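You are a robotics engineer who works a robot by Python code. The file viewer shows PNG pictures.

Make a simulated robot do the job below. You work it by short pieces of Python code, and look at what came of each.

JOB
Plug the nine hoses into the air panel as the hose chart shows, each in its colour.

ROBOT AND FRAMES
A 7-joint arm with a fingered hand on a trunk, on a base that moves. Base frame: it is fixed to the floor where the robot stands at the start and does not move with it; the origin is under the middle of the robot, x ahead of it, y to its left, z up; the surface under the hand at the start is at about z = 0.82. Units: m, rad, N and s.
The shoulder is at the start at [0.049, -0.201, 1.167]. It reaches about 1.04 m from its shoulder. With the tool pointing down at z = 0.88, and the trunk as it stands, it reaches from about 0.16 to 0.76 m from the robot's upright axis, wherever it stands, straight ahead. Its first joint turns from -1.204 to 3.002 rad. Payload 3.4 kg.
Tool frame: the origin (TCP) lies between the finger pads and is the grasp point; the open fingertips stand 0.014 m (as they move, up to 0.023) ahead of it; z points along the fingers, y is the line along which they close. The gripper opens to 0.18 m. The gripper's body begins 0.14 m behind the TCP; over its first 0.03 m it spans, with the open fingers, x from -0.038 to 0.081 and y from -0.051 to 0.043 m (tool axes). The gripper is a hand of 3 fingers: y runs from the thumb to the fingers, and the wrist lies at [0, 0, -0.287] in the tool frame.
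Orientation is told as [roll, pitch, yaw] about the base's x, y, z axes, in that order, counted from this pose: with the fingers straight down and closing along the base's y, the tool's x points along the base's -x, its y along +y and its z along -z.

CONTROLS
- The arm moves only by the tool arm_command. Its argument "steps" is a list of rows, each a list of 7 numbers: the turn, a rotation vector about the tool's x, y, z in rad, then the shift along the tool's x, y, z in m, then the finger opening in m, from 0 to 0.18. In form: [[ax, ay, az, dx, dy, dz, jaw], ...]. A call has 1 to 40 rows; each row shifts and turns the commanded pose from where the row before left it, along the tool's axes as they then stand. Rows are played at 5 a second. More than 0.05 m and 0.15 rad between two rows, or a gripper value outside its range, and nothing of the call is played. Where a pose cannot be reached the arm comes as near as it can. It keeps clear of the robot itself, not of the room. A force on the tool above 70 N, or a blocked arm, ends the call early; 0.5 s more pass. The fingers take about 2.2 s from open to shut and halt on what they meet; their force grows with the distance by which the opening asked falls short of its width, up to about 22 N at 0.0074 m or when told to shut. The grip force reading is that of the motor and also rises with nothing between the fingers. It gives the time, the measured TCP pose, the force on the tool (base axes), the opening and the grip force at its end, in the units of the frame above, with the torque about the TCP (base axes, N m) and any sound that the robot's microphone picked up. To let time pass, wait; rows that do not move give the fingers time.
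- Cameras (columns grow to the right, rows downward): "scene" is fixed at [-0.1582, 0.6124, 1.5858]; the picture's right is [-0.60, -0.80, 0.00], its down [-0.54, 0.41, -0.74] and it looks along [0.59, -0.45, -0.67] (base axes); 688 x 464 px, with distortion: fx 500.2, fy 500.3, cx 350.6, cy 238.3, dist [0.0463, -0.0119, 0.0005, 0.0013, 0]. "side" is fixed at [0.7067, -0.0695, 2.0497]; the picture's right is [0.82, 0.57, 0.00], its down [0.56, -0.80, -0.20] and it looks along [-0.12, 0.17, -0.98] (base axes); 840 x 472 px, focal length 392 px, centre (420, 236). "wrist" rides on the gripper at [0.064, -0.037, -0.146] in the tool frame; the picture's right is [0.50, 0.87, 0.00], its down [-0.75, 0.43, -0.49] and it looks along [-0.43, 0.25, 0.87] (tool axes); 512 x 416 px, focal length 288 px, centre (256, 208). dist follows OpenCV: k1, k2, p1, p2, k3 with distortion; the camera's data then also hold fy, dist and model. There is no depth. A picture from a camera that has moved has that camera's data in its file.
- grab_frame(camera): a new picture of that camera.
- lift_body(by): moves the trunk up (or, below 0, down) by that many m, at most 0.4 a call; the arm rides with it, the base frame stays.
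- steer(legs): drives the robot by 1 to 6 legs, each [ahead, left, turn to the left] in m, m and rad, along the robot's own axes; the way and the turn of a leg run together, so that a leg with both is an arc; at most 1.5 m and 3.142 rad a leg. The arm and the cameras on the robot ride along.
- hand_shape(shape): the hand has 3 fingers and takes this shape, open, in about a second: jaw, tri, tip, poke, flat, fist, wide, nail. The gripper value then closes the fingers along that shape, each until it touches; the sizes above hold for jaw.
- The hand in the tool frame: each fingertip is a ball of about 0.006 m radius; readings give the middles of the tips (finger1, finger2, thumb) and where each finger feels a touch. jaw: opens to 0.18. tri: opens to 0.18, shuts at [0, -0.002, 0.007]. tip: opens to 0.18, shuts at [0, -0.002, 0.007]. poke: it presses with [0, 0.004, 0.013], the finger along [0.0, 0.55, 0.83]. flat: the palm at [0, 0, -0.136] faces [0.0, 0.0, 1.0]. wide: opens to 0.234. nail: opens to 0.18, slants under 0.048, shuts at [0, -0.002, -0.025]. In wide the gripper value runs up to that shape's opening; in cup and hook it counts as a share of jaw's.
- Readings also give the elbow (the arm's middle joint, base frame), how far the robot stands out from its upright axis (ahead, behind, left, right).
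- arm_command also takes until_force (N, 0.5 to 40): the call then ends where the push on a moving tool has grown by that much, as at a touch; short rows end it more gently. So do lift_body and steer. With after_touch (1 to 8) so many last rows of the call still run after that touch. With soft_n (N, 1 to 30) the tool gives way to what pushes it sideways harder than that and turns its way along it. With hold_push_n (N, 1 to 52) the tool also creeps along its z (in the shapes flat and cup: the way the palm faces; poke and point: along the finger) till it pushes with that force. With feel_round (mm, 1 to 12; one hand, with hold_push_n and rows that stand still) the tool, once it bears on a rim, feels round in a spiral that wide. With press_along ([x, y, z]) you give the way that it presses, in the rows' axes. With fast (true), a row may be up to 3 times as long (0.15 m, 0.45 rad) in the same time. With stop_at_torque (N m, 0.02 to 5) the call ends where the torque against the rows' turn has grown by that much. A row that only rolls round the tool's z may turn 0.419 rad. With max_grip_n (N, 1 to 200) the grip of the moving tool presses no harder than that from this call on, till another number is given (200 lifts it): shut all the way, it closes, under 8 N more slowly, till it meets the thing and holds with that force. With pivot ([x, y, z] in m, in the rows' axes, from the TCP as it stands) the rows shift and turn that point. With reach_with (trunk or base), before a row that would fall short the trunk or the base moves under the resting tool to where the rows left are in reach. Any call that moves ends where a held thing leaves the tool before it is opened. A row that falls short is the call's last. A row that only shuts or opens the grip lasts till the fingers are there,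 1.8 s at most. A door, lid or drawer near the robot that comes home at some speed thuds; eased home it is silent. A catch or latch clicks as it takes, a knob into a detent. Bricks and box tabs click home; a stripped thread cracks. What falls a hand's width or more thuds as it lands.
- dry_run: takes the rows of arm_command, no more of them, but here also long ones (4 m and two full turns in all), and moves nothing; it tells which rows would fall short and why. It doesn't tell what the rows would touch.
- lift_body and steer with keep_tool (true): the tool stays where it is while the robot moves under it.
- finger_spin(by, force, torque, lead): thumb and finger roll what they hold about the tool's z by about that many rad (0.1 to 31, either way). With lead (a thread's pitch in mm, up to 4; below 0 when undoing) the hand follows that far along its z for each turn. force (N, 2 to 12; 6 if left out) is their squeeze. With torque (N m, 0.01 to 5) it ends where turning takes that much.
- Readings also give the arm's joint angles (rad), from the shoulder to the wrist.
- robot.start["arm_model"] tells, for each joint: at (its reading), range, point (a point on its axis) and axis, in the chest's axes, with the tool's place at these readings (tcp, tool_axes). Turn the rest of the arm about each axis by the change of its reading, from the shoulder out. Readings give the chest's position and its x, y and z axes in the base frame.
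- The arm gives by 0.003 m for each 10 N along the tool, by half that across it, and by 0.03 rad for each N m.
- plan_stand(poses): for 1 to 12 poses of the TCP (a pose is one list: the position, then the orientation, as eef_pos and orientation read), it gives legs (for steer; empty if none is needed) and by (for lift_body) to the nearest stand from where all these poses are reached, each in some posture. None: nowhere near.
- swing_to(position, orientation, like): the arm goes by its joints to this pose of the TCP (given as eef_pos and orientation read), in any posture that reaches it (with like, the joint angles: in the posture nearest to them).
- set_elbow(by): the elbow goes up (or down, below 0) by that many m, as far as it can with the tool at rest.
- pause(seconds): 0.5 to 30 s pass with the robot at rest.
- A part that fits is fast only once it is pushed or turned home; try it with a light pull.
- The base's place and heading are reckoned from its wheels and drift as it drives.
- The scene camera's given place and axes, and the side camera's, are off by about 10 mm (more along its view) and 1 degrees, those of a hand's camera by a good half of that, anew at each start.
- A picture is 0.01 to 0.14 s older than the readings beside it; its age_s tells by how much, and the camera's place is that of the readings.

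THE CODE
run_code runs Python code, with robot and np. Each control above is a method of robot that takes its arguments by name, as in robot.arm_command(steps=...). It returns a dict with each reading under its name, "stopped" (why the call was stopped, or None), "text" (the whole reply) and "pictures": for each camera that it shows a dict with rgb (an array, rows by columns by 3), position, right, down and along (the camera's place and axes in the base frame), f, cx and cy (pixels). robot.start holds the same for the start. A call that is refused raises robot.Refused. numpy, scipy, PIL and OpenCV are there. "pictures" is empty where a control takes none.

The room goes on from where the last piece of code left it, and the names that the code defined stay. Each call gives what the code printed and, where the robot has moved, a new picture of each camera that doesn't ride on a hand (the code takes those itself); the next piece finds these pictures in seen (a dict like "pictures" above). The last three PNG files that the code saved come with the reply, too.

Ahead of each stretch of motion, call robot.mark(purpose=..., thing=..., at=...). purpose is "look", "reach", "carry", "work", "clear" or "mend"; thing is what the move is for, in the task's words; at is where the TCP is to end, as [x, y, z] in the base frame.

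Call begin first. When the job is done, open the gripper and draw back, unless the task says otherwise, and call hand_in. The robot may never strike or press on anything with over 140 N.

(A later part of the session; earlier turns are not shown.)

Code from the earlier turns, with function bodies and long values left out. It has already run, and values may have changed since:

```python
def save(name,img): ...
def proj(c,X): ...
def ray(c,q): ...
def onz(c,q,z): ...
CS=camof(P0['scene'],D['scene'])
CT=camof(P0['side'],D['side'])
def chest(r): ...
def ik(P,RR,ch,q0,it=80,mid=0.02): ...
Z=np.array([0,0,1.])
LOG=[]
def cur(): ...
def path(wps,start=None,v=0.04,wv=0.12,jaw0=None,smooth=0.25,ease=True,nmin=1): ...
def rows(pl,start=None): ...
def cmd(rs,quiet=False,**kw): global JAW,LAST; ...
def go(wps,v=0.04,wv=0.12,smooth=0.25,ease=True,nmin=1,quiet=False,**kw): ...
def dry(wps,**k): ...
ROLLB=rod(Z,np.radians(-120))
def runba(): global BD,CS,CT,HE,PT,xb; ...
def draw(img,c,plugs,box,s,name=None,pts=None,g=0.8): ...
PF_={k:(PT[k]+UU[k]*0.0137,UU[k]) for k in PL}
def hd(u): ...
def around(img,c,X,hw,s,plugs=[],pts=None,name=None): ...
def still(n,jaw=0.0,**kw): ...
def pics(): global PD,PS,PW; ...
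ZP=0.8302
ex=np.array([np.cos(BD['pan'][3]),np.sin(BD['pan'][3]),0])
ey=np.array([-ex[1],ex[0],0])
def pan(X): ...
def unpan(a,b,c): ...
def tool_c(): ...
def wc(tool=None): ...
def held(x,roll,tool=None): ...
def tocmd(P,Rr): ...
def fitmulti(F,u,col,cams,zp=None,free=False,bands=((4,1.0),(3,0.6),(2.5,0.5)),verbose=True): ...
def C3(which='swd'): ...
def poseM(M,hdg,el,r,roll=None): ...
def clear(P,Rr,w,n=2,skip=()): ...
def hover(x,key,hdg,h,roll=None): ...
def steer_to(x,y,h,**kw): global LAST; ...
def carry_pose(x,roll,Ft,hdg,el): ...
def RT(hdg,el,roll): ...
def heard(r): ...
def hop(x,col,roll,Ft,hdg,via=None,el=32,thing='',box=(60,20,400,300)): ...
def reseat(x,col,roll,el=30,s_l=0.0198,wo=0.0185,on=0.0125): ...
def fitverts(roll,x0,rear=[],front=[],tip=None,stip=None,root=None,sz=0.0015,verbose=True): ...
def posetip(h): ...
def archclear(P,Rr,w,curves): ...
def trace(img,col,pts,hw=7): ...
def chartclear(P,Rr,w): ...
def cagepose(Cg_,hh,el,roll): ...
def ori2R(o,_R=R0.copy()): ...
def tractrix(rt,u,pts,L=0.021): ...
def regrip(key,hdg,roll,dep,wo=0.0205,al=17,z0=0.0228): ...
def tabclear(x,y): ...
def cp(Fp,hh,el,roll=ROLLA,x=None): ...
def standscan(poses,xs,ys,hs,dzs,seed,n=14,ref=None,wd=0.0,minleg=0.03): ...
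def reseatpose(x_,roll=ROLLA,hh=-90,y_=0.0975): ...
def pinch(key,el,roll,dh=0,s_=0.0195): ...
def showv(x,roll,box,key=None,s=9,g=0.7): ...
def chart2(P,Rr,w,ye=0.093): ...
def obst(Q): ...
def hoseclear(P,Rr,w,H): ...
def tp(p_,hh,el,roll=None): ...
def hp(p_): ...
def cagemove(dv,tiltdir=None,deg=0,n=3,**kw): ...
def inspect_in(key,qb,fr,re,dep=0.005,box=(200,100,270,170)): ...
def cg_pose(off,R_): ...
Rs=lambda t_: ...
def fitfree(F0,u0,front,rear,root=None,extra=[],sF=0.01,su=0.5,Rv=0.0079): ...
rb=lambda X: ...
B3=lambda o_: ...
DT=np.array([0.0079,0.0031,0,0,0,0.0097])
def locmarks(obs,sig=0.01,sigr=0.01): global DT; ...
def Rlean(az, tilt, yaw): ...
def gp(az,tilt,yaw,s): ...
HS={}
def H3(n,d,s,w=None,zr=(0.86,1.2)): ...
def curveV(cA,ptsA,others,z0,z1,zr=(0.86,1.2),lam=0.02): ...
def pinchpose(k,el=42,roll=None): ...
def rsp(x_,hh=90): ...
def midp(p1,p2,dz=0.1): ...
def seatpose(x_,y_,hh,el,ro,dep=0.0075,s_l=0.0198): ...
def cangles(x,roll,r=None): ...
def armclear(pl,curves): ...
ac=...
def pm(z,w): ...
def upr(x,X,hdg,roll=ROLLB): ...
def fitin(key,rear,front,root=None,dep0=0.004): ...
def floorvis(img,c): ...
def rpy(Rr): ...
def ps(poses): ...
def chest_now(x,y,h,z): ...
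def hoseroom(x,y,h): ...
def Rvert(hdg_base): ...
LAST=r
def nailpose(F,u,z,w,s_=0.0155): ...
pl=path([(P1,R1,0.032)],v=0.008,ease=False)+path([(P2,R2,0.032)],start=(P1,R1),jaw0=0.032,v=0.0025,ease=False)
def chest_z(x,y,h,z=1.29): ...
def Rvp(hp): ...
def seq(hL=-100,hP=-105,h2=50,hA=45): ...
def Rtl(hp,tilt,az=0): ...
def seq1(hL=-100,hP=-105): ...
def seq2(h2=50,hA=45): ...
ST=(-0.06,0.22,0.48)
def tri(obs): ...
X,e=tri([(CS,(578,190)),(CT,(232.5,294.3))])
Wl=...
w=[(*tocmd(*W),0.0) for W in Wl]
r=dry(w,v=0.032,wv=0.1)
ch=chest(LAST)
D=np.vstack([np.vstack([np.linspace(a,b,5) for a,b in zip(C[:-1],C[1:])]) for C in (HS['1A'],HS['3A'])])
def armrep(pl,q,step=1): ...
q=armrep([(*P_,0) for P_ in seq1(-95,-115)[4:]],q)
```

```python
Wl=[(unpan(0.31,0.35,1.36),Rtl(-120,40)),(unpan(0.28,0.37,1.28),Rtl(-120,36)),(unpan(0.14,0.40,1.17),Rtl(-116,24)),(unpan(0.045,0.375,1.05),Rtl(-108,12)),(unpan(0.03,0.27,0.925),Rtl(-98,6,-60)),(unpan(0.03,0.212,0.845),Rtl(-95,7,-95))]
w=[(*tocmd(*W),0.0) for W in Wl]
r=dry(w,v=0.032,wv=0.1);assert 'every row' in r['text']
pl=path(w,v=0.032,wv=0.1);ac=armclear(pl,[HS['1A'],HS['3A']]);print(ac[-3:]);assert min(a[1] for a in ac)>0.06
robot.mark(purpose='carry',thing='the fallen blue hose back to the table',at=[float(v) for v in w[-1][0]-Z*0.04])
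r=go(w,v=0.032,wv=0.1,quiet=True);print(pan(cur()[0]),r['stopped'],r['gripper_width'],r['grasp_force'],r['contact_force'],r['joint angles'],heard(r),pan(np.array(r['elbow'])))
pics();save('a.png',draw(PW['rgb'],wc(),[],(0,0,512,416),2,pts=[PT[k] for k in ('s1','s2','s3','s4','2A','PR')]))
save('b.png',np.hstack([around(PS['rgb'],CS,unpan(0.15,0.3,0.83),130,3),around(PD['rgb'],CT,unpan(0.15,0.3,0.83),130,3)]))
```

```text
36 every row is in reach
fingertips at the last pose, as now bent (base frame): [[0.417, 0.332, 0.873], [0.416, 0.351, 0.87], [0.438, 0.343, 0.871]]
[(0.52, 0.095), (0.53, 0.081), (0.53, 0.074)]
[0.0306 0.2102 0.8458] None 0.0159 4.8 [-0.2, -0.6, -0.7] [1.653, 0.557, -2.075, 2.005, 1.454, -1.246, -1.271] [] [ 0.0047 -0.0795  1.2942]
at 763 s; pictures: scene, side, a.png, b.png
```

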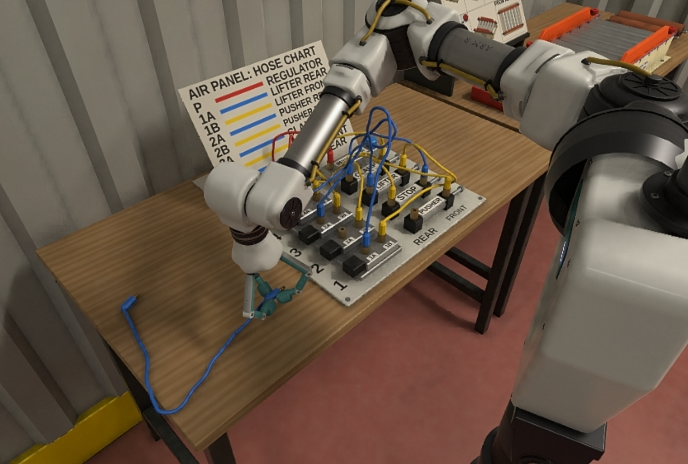

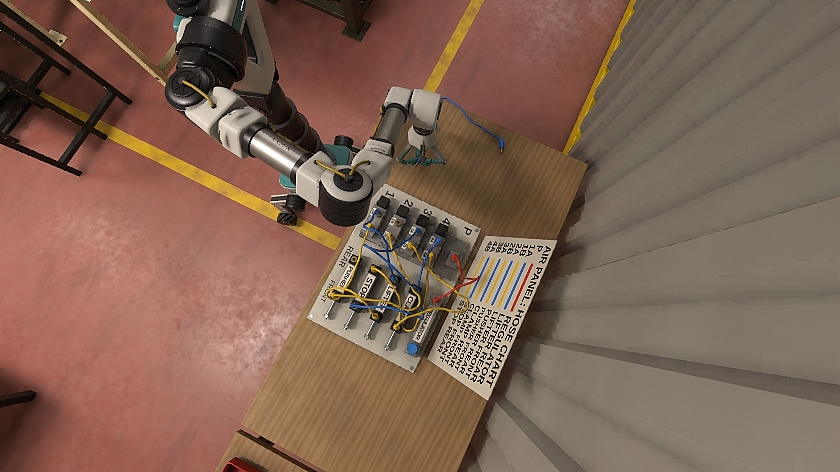

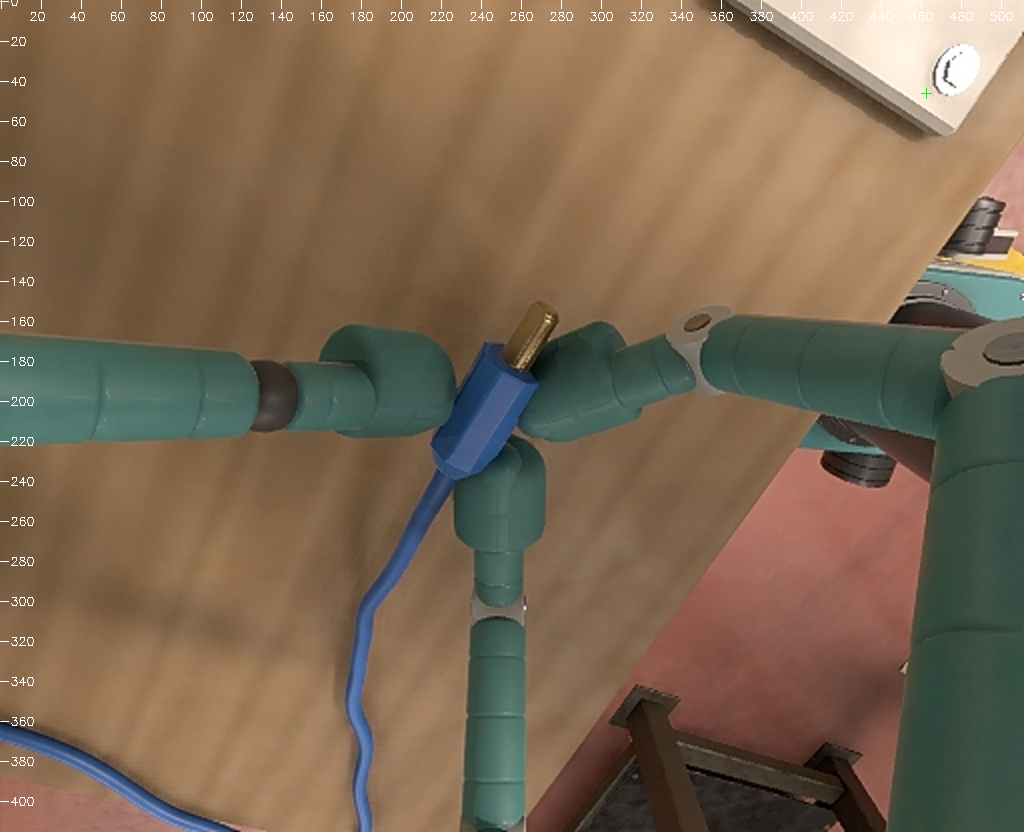

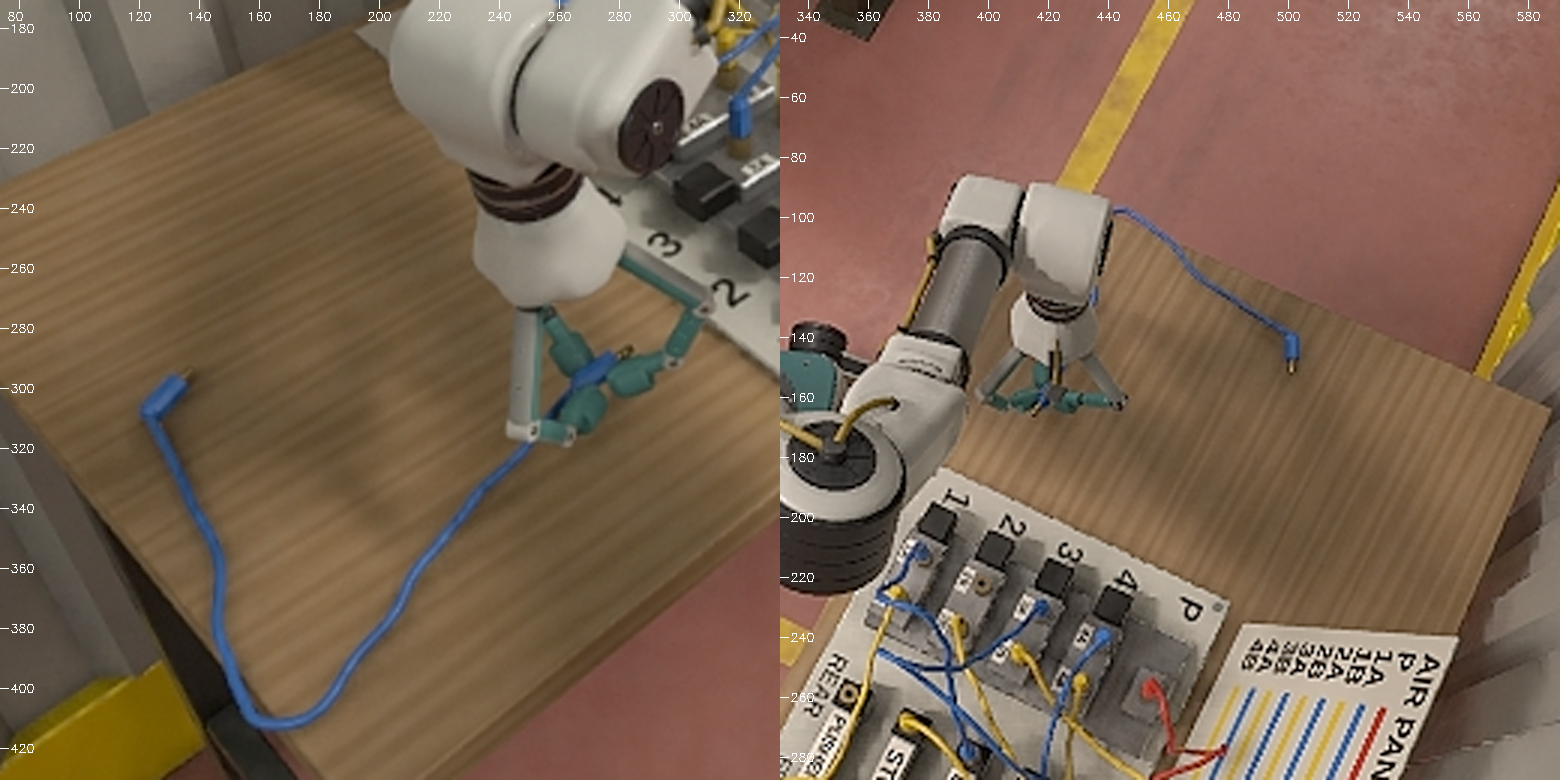

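```python
locmarks({'s1':(477.7,34)},sig=0.02,sigr=0.004)
Pd,Rd=tocmd(unpan(0.035,0.183,0.8062),Rvp(-92));a0,A0=cur()
w=[(Pd+Z*0.012+ey*0.004,Rd,0.0),(Pd,Rd,0.0)]
r=dry(w,v=0.012);assert 'every row' in r['text']
r=go(w,v=0.012,quiet=True);print(r['contact_force'],pan(cur()[0]),r['stopped'],pan(np.array(r['elbow'])))
robot.mark(purpose='clear',thing='plug of the blue hose, laid on the table',at=[float(v) for v in Pd+Z*0.09])
r=still(1,0.034,quiet=True);print(r['contact_force'],r['fingertips'])
pics();save('a.png',draw(PW['rgb'],wc(),[],(120,100,380,360),4))
save('b.png',np.hstack([around(PS['rgb'],CS,unpan(0.15,0.3,0.83),130,3),around(PD['rgb'],CT,unpan(0.15,0.3,0.83),130,3)]))
```

```text
DT [ 1.8  8.2 -0.   0.  -0.   7. ] [[-0.0, 0.0]]
7 every row is in reach
fingertips at the last pose, as now bent (base frame): [[0.424, 0.294, 0.832], [0.422, 0.312, 0.832], [0.445, 0.306, 0.832]]
[0.1, 0.7, 0.3] [0.0322 0.1745 0.8053] None [-0.0144 -0.1438  1.2704]
[-0.2, -0.9, 0.9] [[0.0198, 0.0112, -0.0248], [-0.0197, 0.0124, -0.0251], [0.0, -0.0241, -0.0259]]
at 766 s; pictures: scene, side, a.png, b.png
```

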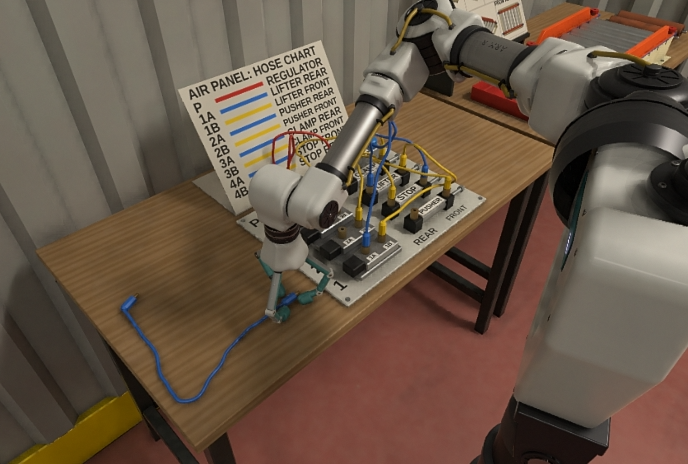

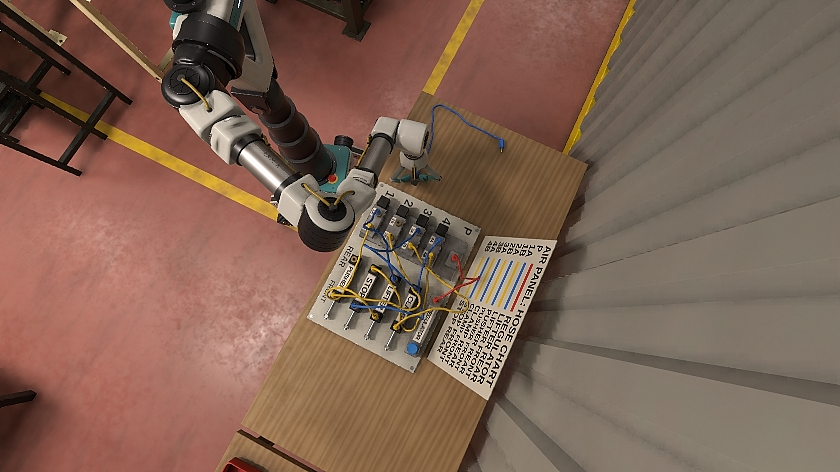

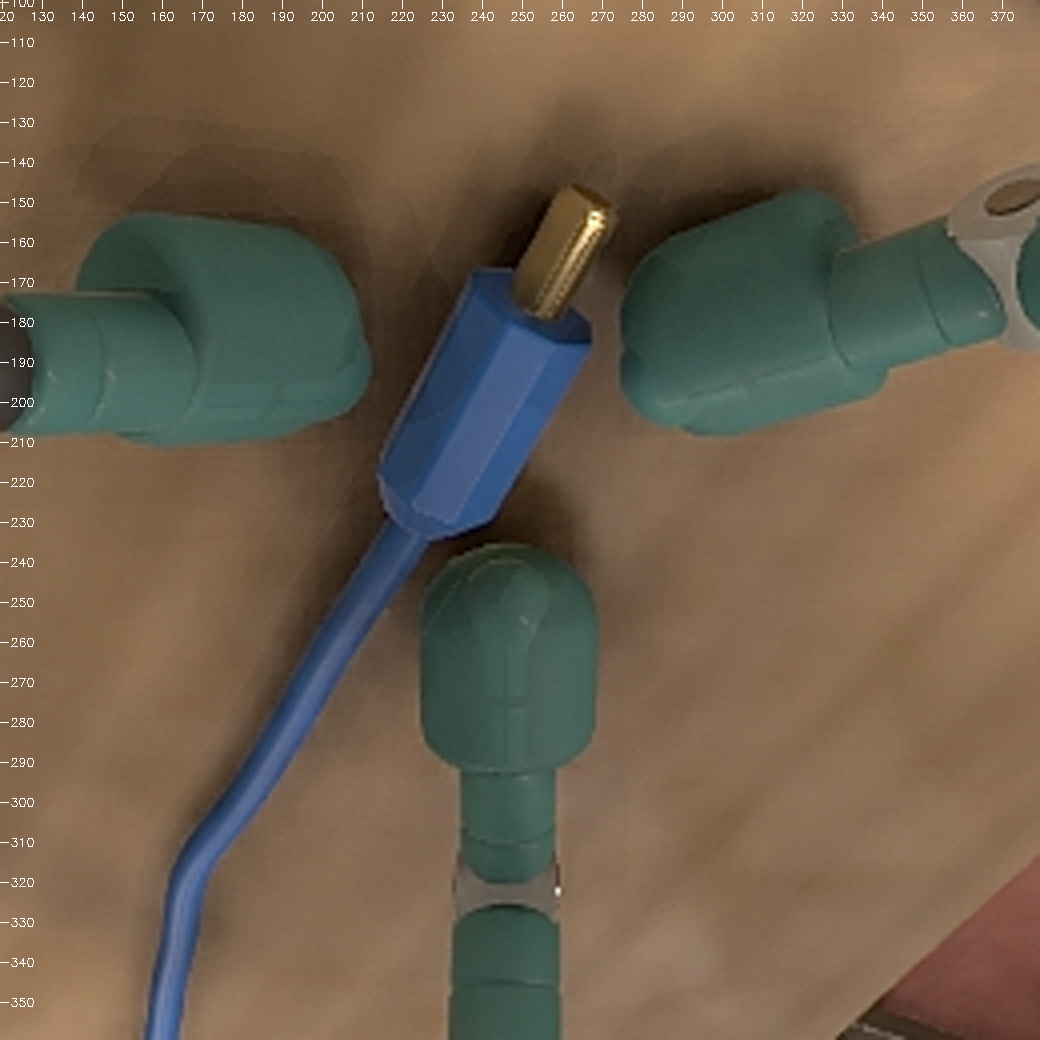

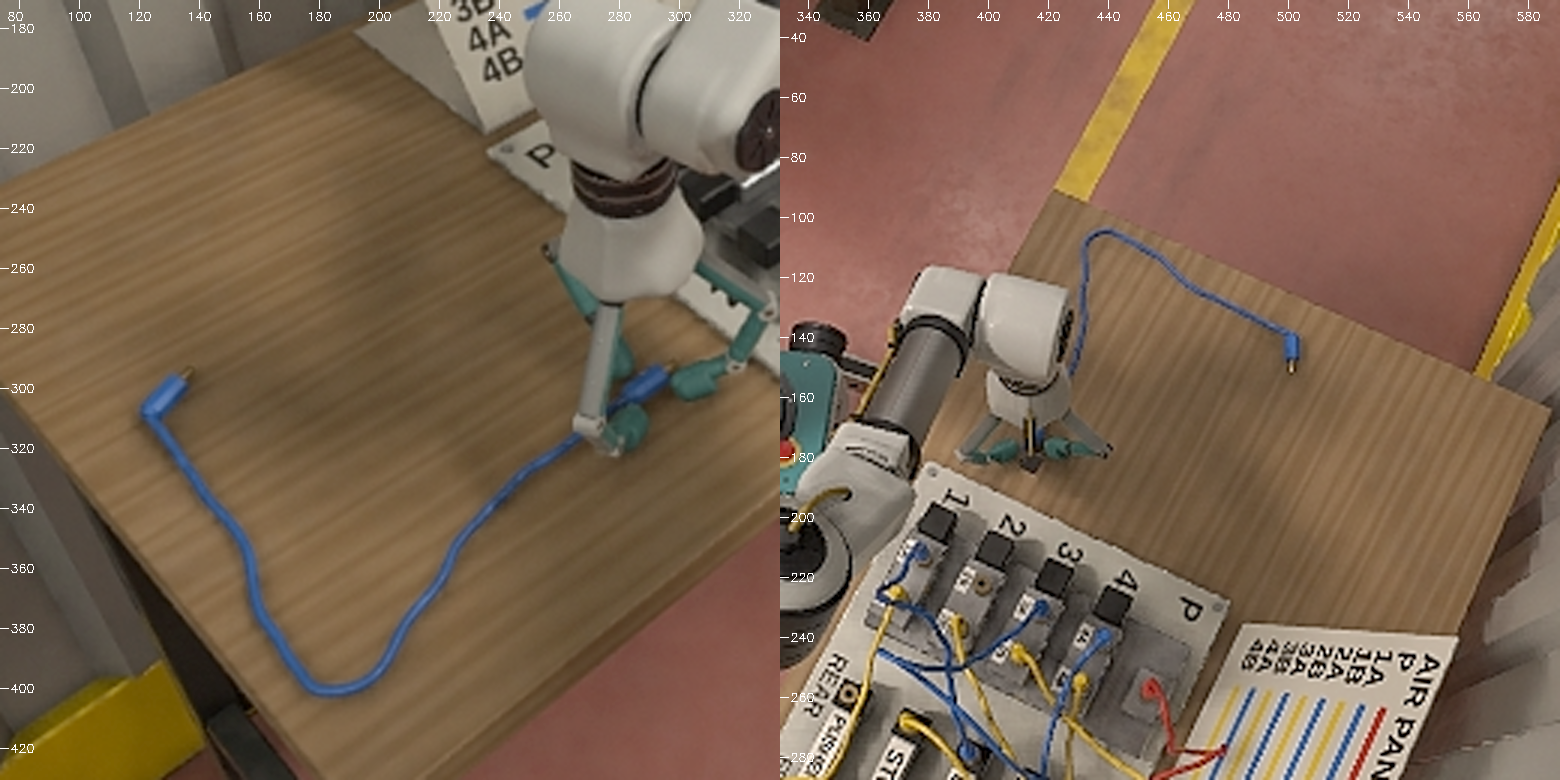

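```python
a,A=tool_c();F=a+A@np.array([0.0155,-0.003,0]);F[2]=ZP
F,u=fitmulti(F,A[:,0]*[1,1,0]/np.linalg.norm(A[:2,0]),'B',C3('w'),bands=((6,1.4),(4,1.0),(3,0.6),(2.5,0.5)));PF_['B1a']=(F,u);hh=hd(u)-hd(ex)
a0,A0=cur();Pm,Rm=tocmd(unpan(0.04,0.225,0.925),RT(hh,52,ROLLB))
w=[(a0+Z*0.03,A0,0.034),(Pm,Rm,0.05)]
r=dry(w,v=0.03);assert 'every row' in r['text']
r=go(w,v=0.03,quiet=True);print(r['joint angles'],r['contact_force'])
r=robot.hand_shape(shape='tip');LAST=r;LOG.append(r);JAW=0.18;print(r['gripper_width'],r['contact_force'],r['stopped'])
pics();save('a.png',draw(PW['rgb'],wc(),[(F,u)],(0,0,512,416),2,pts=[PT[k] for k in ('s1','s2','2A','PR')]))
```

```text
F [0.0388 0.1663 0.8302] hdg(panel) -87.9 pitch 0.0 rms [('w', 1230, 0.25)]
11 every row is in reach
fingertips at the last pose, as now bent (base frame): [[0.429, 0.345, 0.959], [0.404, 0.367, 0.938], [0.445, 0.375, 0.938]]
[1.695, 0.162, -2.065, 1.669, 1.749, -1.742, -1.927] [0.6, -0.1, 0.3]
0.1761 [0.2, 0.1, -0.2] None
at 770 s; pictures: scene, side, a.png
```

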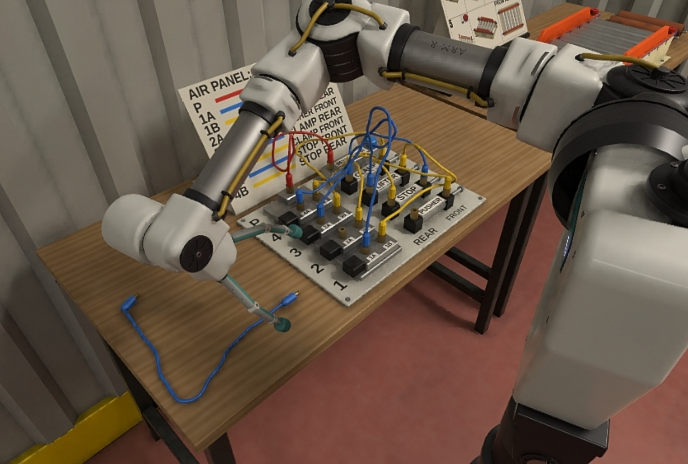

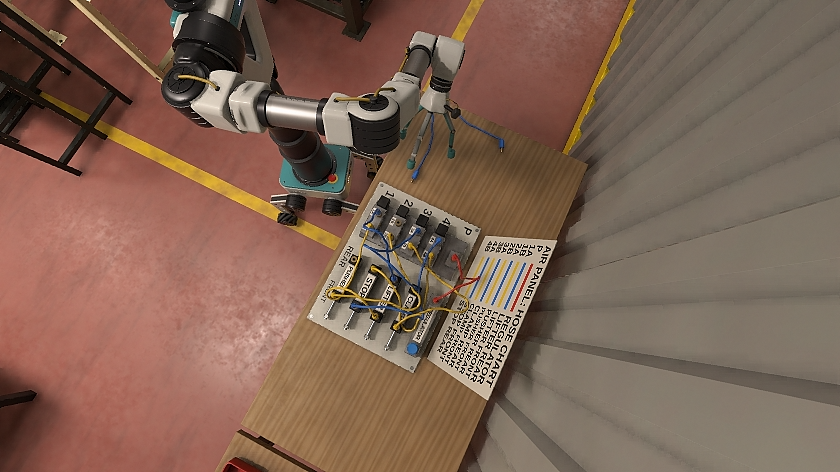

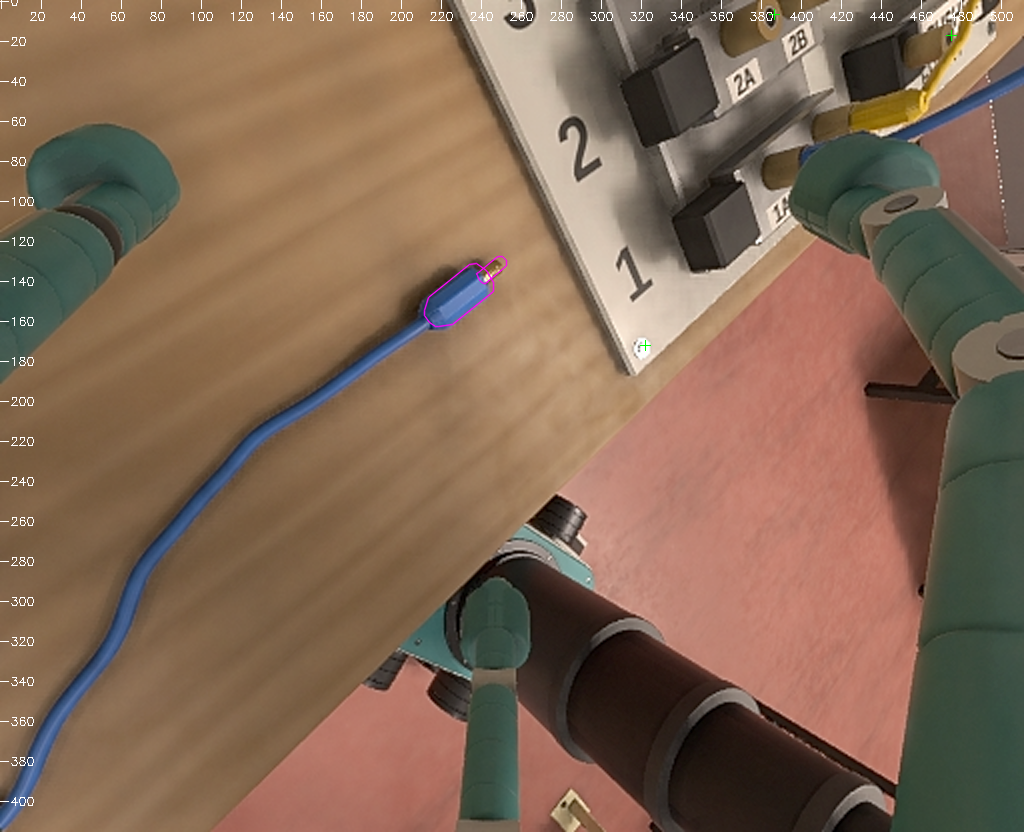

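```python
locmarks({'s1':(320.2,173.2)},sig=0.005,sigr=0.003)
F,u=fitmulti(F,u,'B',C3('w'),bands=((5,1.2),(3,0.6),(2.5,0.5)));PF_['B1a']=(F,u);hh=hd(u)-hd(ex)
P1,R1=tocmd(*poseM(F-u*0.019+Z*0.006,hh,42,0.021,ROLLB))
robot.mark(purpose='reach',thing='plug of the last blue hose',at=[float(x) for x in P1])
w=[(P1+Z*0.04-u*0.012,R1,0.03),(P1,R1,0.03)]
r=dry(w,v=0.009);assert 'every row' in r['text']
pl=[(p,R,max(0.03,0.18-0.02*(i+1))) for i,(p,R,j) in enumerate(path(w,v=0.009))]
r=cmd(rows(pl),max_grip_n=200,quiet=True);print((1000*(cur()[0]-P1)).round(1),r['gripper_width'],r['contact_force'],r['joint angles'])
pics();F,u=fitmulti(F,u,'B',C3('w'),bands=((6,1.4),(4,1.0),(3,0.6),(2.5,0.5)));PF_['B1a']=(F,u)
draw(PW['rgb'],wc(),[(F,u)],(130,60,400,300),4,'a.png',[unpan(v,0.11,0.829) for v in np.arange(-0.05,0.15,0.02)]+[PT['s1']]);
```

```text
DT [ 1.5  4.9  0.1 -0.1  0.   7. ] [[0.0, -0.0]]
F [0.0375 0.1662 0.8302] hdg(panel) -89.2 pitch 0.0 rms [('w', 673, 0.1)]
12 every row is in reach
fingertips at the last pose, as now bent (base frame): [[0.444, 0.24, 0.912], [0.351, 0.318, 0.81], [0.511, 0.344, 0.809]]
[ 3.5 -1.3  0.6] 0.0301 [-0.5, 0.2, -0.3] [1.538, 0.082, -2.194, 1.503, 1.698, -1.773, -1.944]
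F [0.0398 0.1654 0.8302] hdg(panel) -88.0 pitch 0.0 rms [('w', 868, 0.2)]
at 773 s; pictures: scene, side, a.png
```

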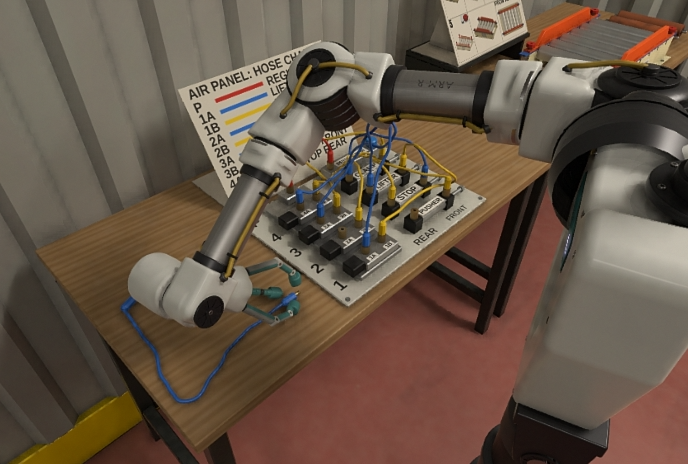

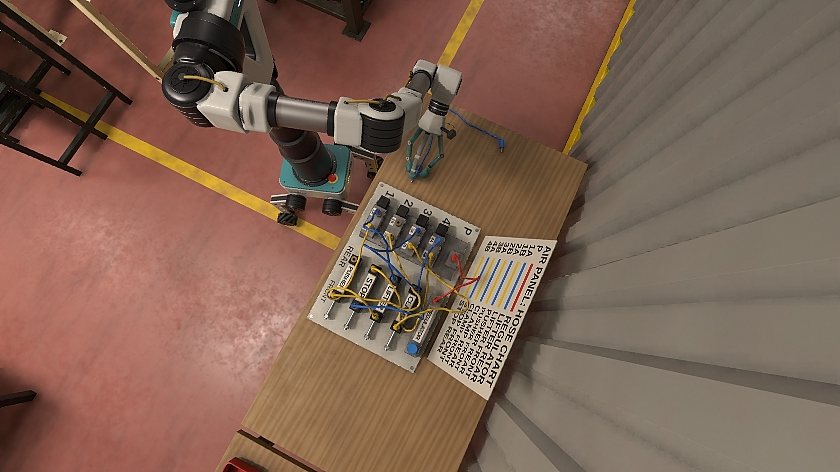

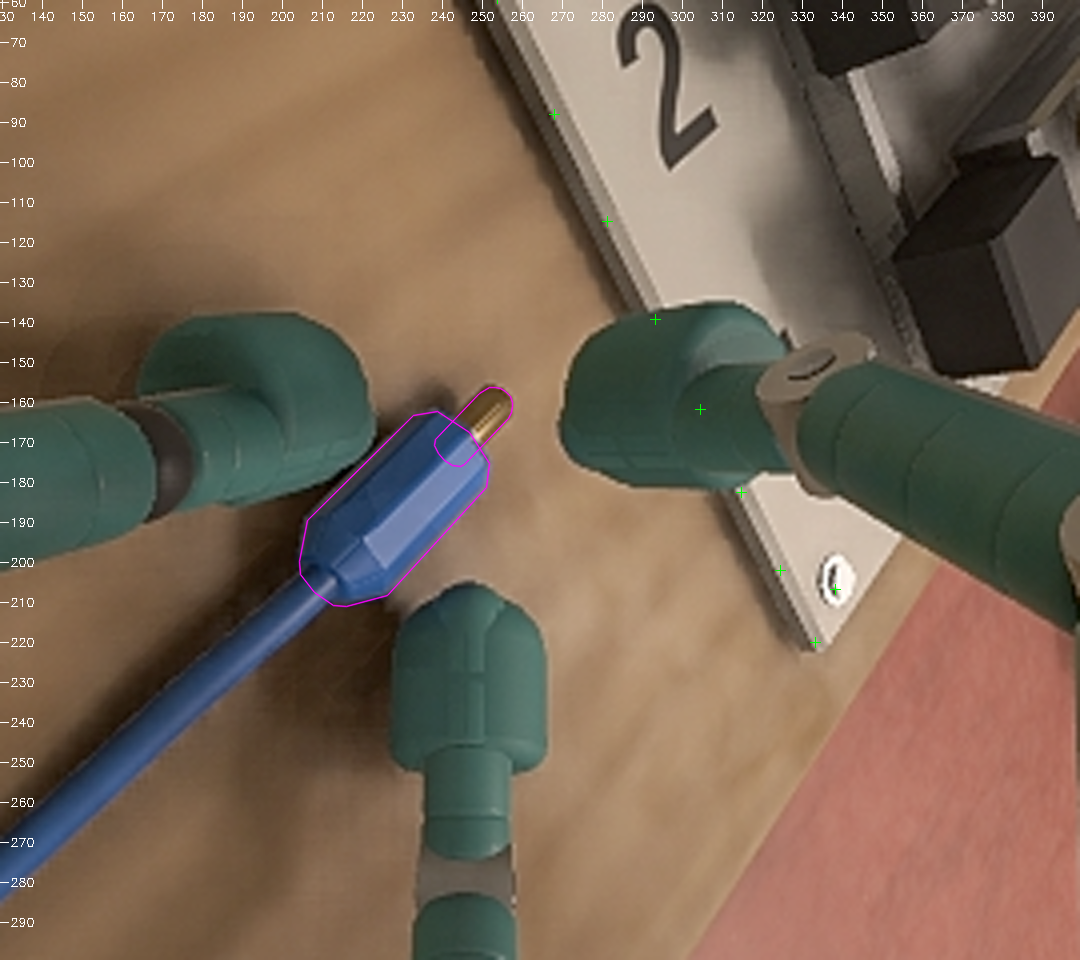

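```python
locmarks({'s1':(338.5,204.7)},sig=0.005,sigr=0.003)
F,u=fitmulti(F,u,'B',C3('w'),bands=((4,1.0),(3,0.6),(2.5,0.5)));PF_['B1a']=(F,u)
xh=pinch('B1a',42,ROLLB)
assert LAST['gripper_width']>0.0135
xh=hop(xh,'B',ROLLB,unpan(0.034,0.0985,0.8415),-90,thing='plug of the last blue hose to the plate edge',box=(130,60,400,300))
```

```text
DT [-0.1  5.8  0.   0.   0.   6.9] [[0.0, 0.0]]
F [0.0384 0.1665 0.8302] hdg(panel) -88.0 pitch 0.0 rms [('w', 869, 0.2)]
down F [1.7, -0.1, 3.1]
  s [10.2 19.4 20.6] d [-11.3   2.3   2.7] lat [  1.7  14.2 -11. ]
pinch 0.0178 3.6 [1.7, 0.5, 2.9] ['touch: [[0.0062, 0.0045, 0.0108], [-0.009, 0.0033, 0.0063], [-0.0027, -0.012, 0.0092]]']
  s [11.5 20.6 20.7] d [-9.4  2.8  2.9] lat [  1.6  12.9 -10.8]
6 every row is in reach
fingertips at the last pose, as now bent (base frame): [[0.439, 0.233, 0.849], [0.427, 0.238, 0.835], [0.451, 0.243, 0.834]]
hop 0.0166 3.3 [0.1, 0.2, 1.8] [-0.8  0.4 -0.9]
x mm [ 0.1 -5.7 20.6] al,yaw,spin [31.9 -1.5 13. ] tip [ -0.3 -13.6  33.4] sil 0.18 319 tipres [] [] d [10.3 11.1 12.8] stations [10.3 18.8 17.4]
  s [10.3 18.9 17.3] d [-10.2   2.7   2.8] lat [ -1.   10.8 -12.4]
[0.0315 0.1002 0.837 ] hdg -89 pitch 0
at 776 s; pictures: scene, side, a.png
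```

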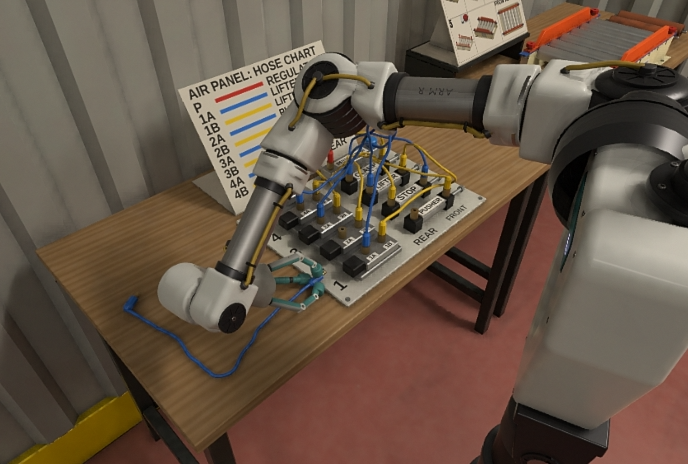

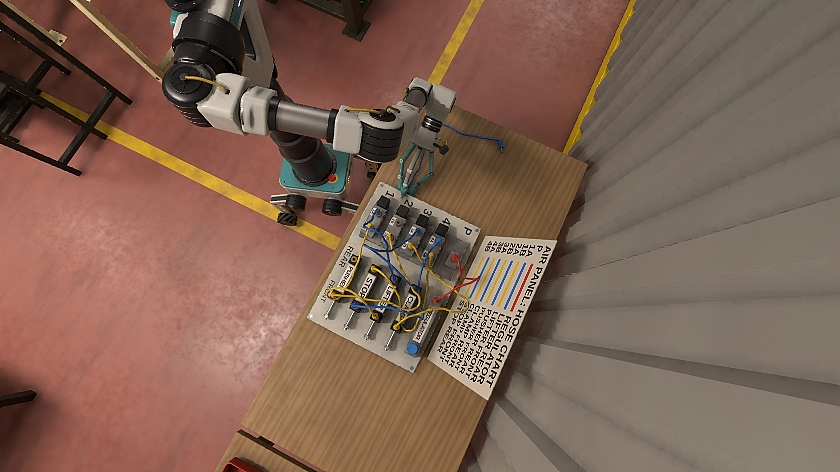

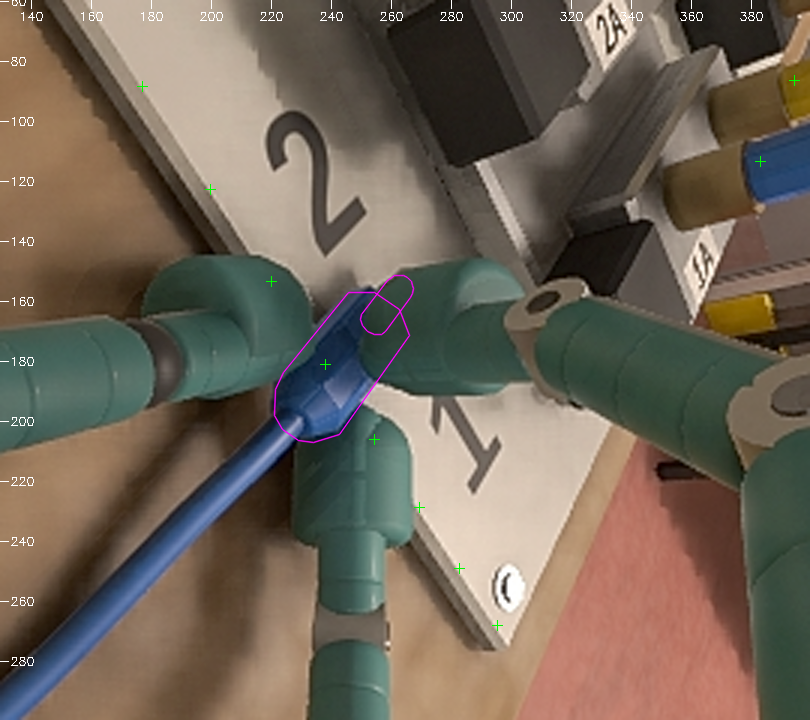

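```python
print(proj(wc(),PT['s1']));locmarks({'s1':(299.2,255.2)},sig=0.005,sigr=0.002)
Fh,uh_,_,_=held(xh,ROLLB);print(pan(Fh))
e_=[pan(onz(wc(),q,0.829)).round(4) for q in ((152,60),(211,142),(268,229),(298,274))];print(e_)
```

```text
[299.4622 251.3822]
DT [ 1.8  3.7  0.  -0.   0.   7. ] [[0.0, -0.0]]
[0.0331 0.0979 0.837 ]
[array([0.1077, 0.1112, 0.829 ]), array([0.0598, 0.1085, 0.829 ]), array([-0.0077,  0.1089,  0.829 ]), array([-0.054 ,  0.1086,  0.829 ])]
at 776 s; pictures: none, as the robot has not moved
```

```python
xh=reseat(xh,'B',ROLLB,on=0.012,s_l=0.0192);cangles(xh,ROLLB)
showv(xh,ROLLB,(205,125,285,215),s=9)
```

```text
sunk F [1.2, 1.4, 3.0]
  s [ 8.3 17.5 18.4] d [-10.8   8.    7.2] lat [  0.4  12.1 -12.3]
  s [ 6.5 17.3 18.8] d [-10.9   6.1   7.6] lat [ 0.3 10.3 -9.4]
['touch: [[0.0102, 0.0051, 0.009], [-0.0047, 0.0044, 0.006], [0.0007, -0.0085, 0.005]]'] [[0.0131, 0.0065, 0.0072], [-0.0093, 0.0052, 0.0062], [-0.0013, -0.0129, 0.0056]]
x mm [ 0.8 -8.7 23.9] al,yaw,spin [20.1  1.2  4.3] tip [  1.1 -13.9  38. ] sil 0.14 343 tipres [] [] d [11.3 10.9 14.1] stations [13.7 19.9 23. ]
  s [13.7 19.9 22.9] d [-11.2   6.9   9.1] lat [ -1.4   8.5 -10.8]
[[0.0131, 0.0065, 0.0072], [-0.0084, 0.0053, 0.0074], [-0.0013, -0.0129, 0.0056]] 6.7 ['touch: [[0.0091, 0.0049, 0.008], [-0.004, 0.0048, 0.005], [0.0013, -0.0092, 0.0055]]']
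angles [353. 129. 230.] gaps [101. 123. 136.] stations [13.7 19.9 23. ]
at 781 s; pictures: scene, side, b.png, a.png
```

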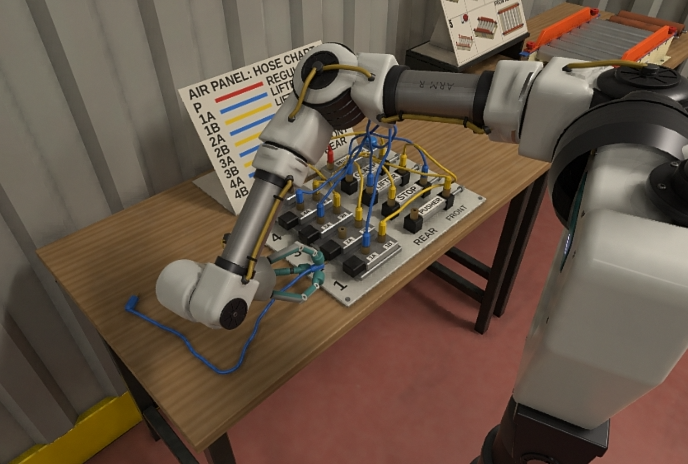

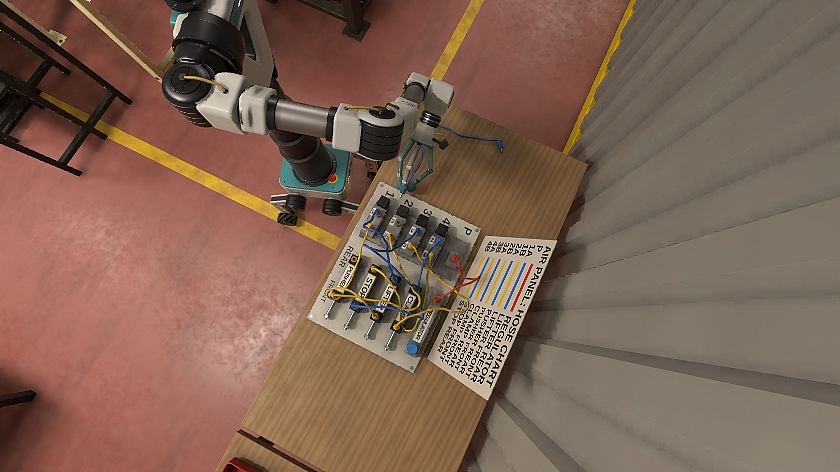

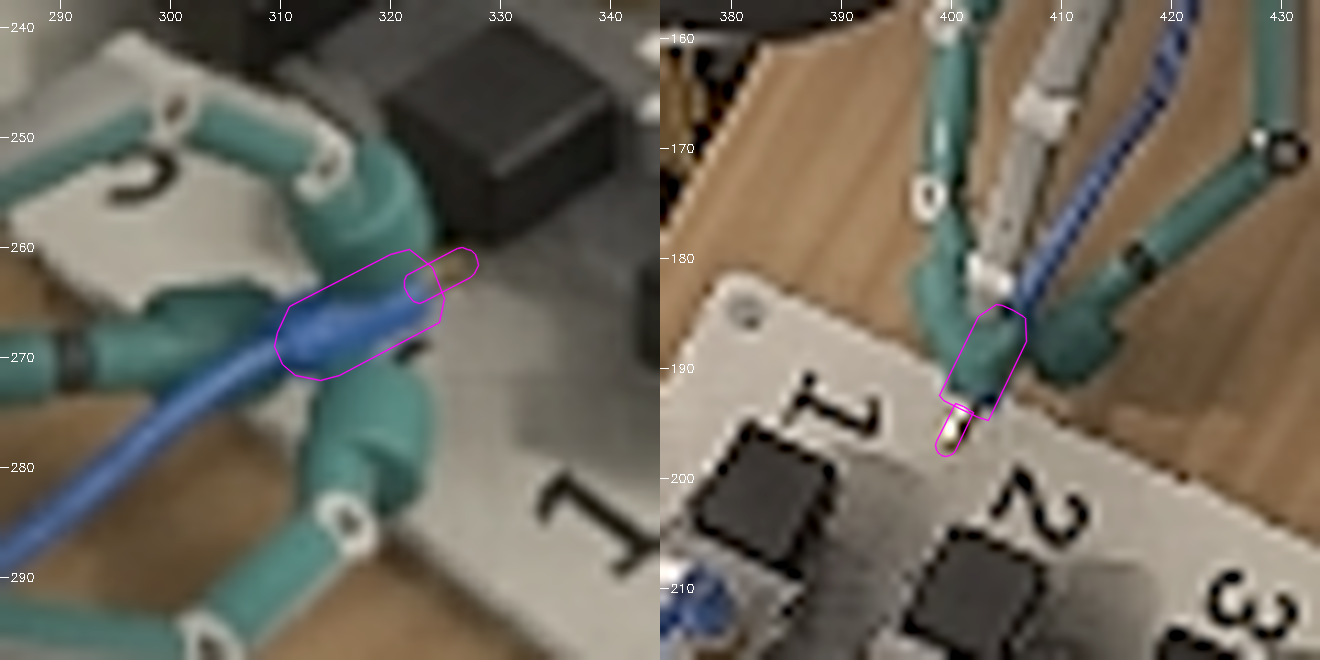

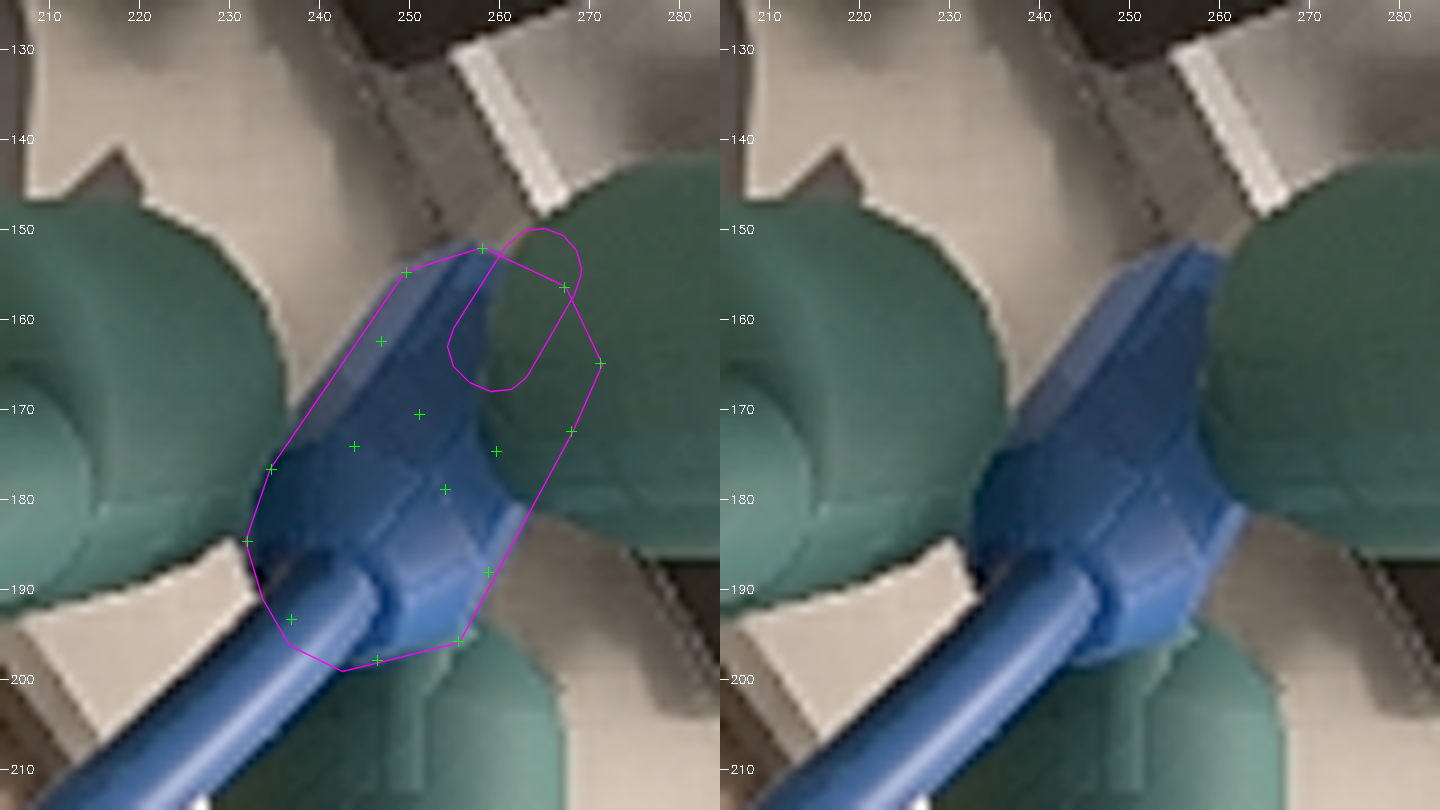

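```python
xh=fitverts(ROLLB,xh,rear=[(235,176.5),(243.5,173),(253,177.7),(258,187.5),(255.5,195)],front=[(249,154.3),(256.8,151.3)],root=(243,191),stip=(326.3,261.8));cangles(xh,ROLLB)
HD=-112
for h_ in (-95,-105,-115,-125,-135):
    P_,R_=hover(xh,'PR',h_,-0.017);print(h_,clear(P_,R_,0.016,1,skip=('PR',))[0],archclear(P_,R_,0.016,HS),archclear(P_,R_,0.03,HS))
Wc=[carry_pose(xh,ROLLB,unpan(-0.02,0.105,0.945),-93,52),carry_pose(xh,ROLLB,unpan(-0.085,0.0,0.97),-102,80),carry_pose(xh,ROLLB,unpan(-0.06,-0.125,0.97),-110,102),tocmd(*hover(xh,'PR',HD,0.045)),tocmd(*hover(xh,'PR',HD,0.016))]
w=[(*W,0.0) for W in Wc];r=dry(w,v=0.03,wv=0.11);pl=path(w,v=0.03,wv=0.11)
print(armclear(pl,[HS['1A'],HS['3A']]));print([archclear(p+DT[:3],R,0.016,HS)[:2] for p,R,j in pl]);print([clear(p+DT[:3],R,0.016,1,skip=('PR',))[0][:2] for p,R,j in pl])
```

```text
x [ 0.1 -8.4 23.9] [19.1  0.9  3.5] tip(tool) [11.4  7.  38.1] res [[-1.4, -0.7, -0.2, 0.5, 1.1, 0.3, 1.0, -0.8, -0.2, -0.1], [-0.7, 0.1, 0.3, 0.3], [], [0.8, -1.0], [-1.5, 0.5], [0.0, 0.0, 2.5]] stations [13.8 19.7 22.7]
angles [356. 128. 228.] gaps [101. 127. 132.] stations [13.8 19.7 22.7]
-95 (21.6, 'cyl0', 'f1', 0) (-0.006, '1B', 49) (-0.005, '1B', 48)
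-105 (21.6, 'cyl0', 'f1', 0) (-0.006, '1B', 49) (-0.003, '1B', 48)
-115 (21.6, 'cyl0', 'f1', 0) (-0.007, '1B', 48) (-0.003, '1B', 48)
-125 (21.6, 'cyl0', 'f1', 0) (-0.006, '1B', 49) (-0.003, '1B', 48)
-135 (21.6, 'cyl0', 'f1', 0) (-0.007, '1B', 48) (-0.004, '1B', 48)
19 would fall short: row 9, 10, 11, 12, 13, 14 (row 9: joint 4 at its end (1 is at the shoulder); short by 0.025 m and 0.087 rad; another posture of the arm reaches the last pose; with reach_with the robot looks for a place from which the rows are in reach)
fingertips at the last pose, as now bent (base frame): [[0.442, -0.048, 0.929], [0.438, -0.029, 0.936], [0.458, -0.032, 0.937]]
[(0.18, 0.185), (0.25, 0.195), (0.3, 0.205), (0.35, 0.21), (0.39, 0.202), (0.26, 0.18), (0.13, 0.163), (0.02, 0.154), (-1, 0.154), (-1, 0.154), (-1, 0.147), (-1, 0.136), (-1, 0.136), (-1, 0.146), (0.0, 0.147), (0.09, 0.145), (0.16, 0.144), (0.18, 0.137), (0.18, 0.133)]
[(0.101, '1A'), (0.098, '1A'), (0.099, '1A'), (0.106, '1A'), (0.106, '1A'), (0.092, '1A'), (0.084, '1A'), (0.079, '1A'), (0.076, '1A'), (0.065, '1A'), (0.048, '1A'), (0.033, '1A'), (0.021, '1A'), (0.032, '1A'), (0.026, '3A'), (0.023, '3A'), (0.034, '3A'), (0.03, '1B'), (0.022, '1B')]
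[(37.3, 'plate'), (55.7, 'coil0'), (71.8, 'coil0'), (89.3, 'coil0'), (96.6, 'coil0'), (87.6, '1A'), (81.0, '1A'), (77.1, '1A'), (80.8, '1A'), (82.7, '1A'), (82.9, '1B'), (78.5, '1B'), (82.0, '1B'), (92.3, '1B'), (93.7, '1B'), (81.3, 'SR'), (57.8, 'SR'), (46.9, 'SR'), (42.3, 'SR')]
at 781 s; pictures: scene, side
```

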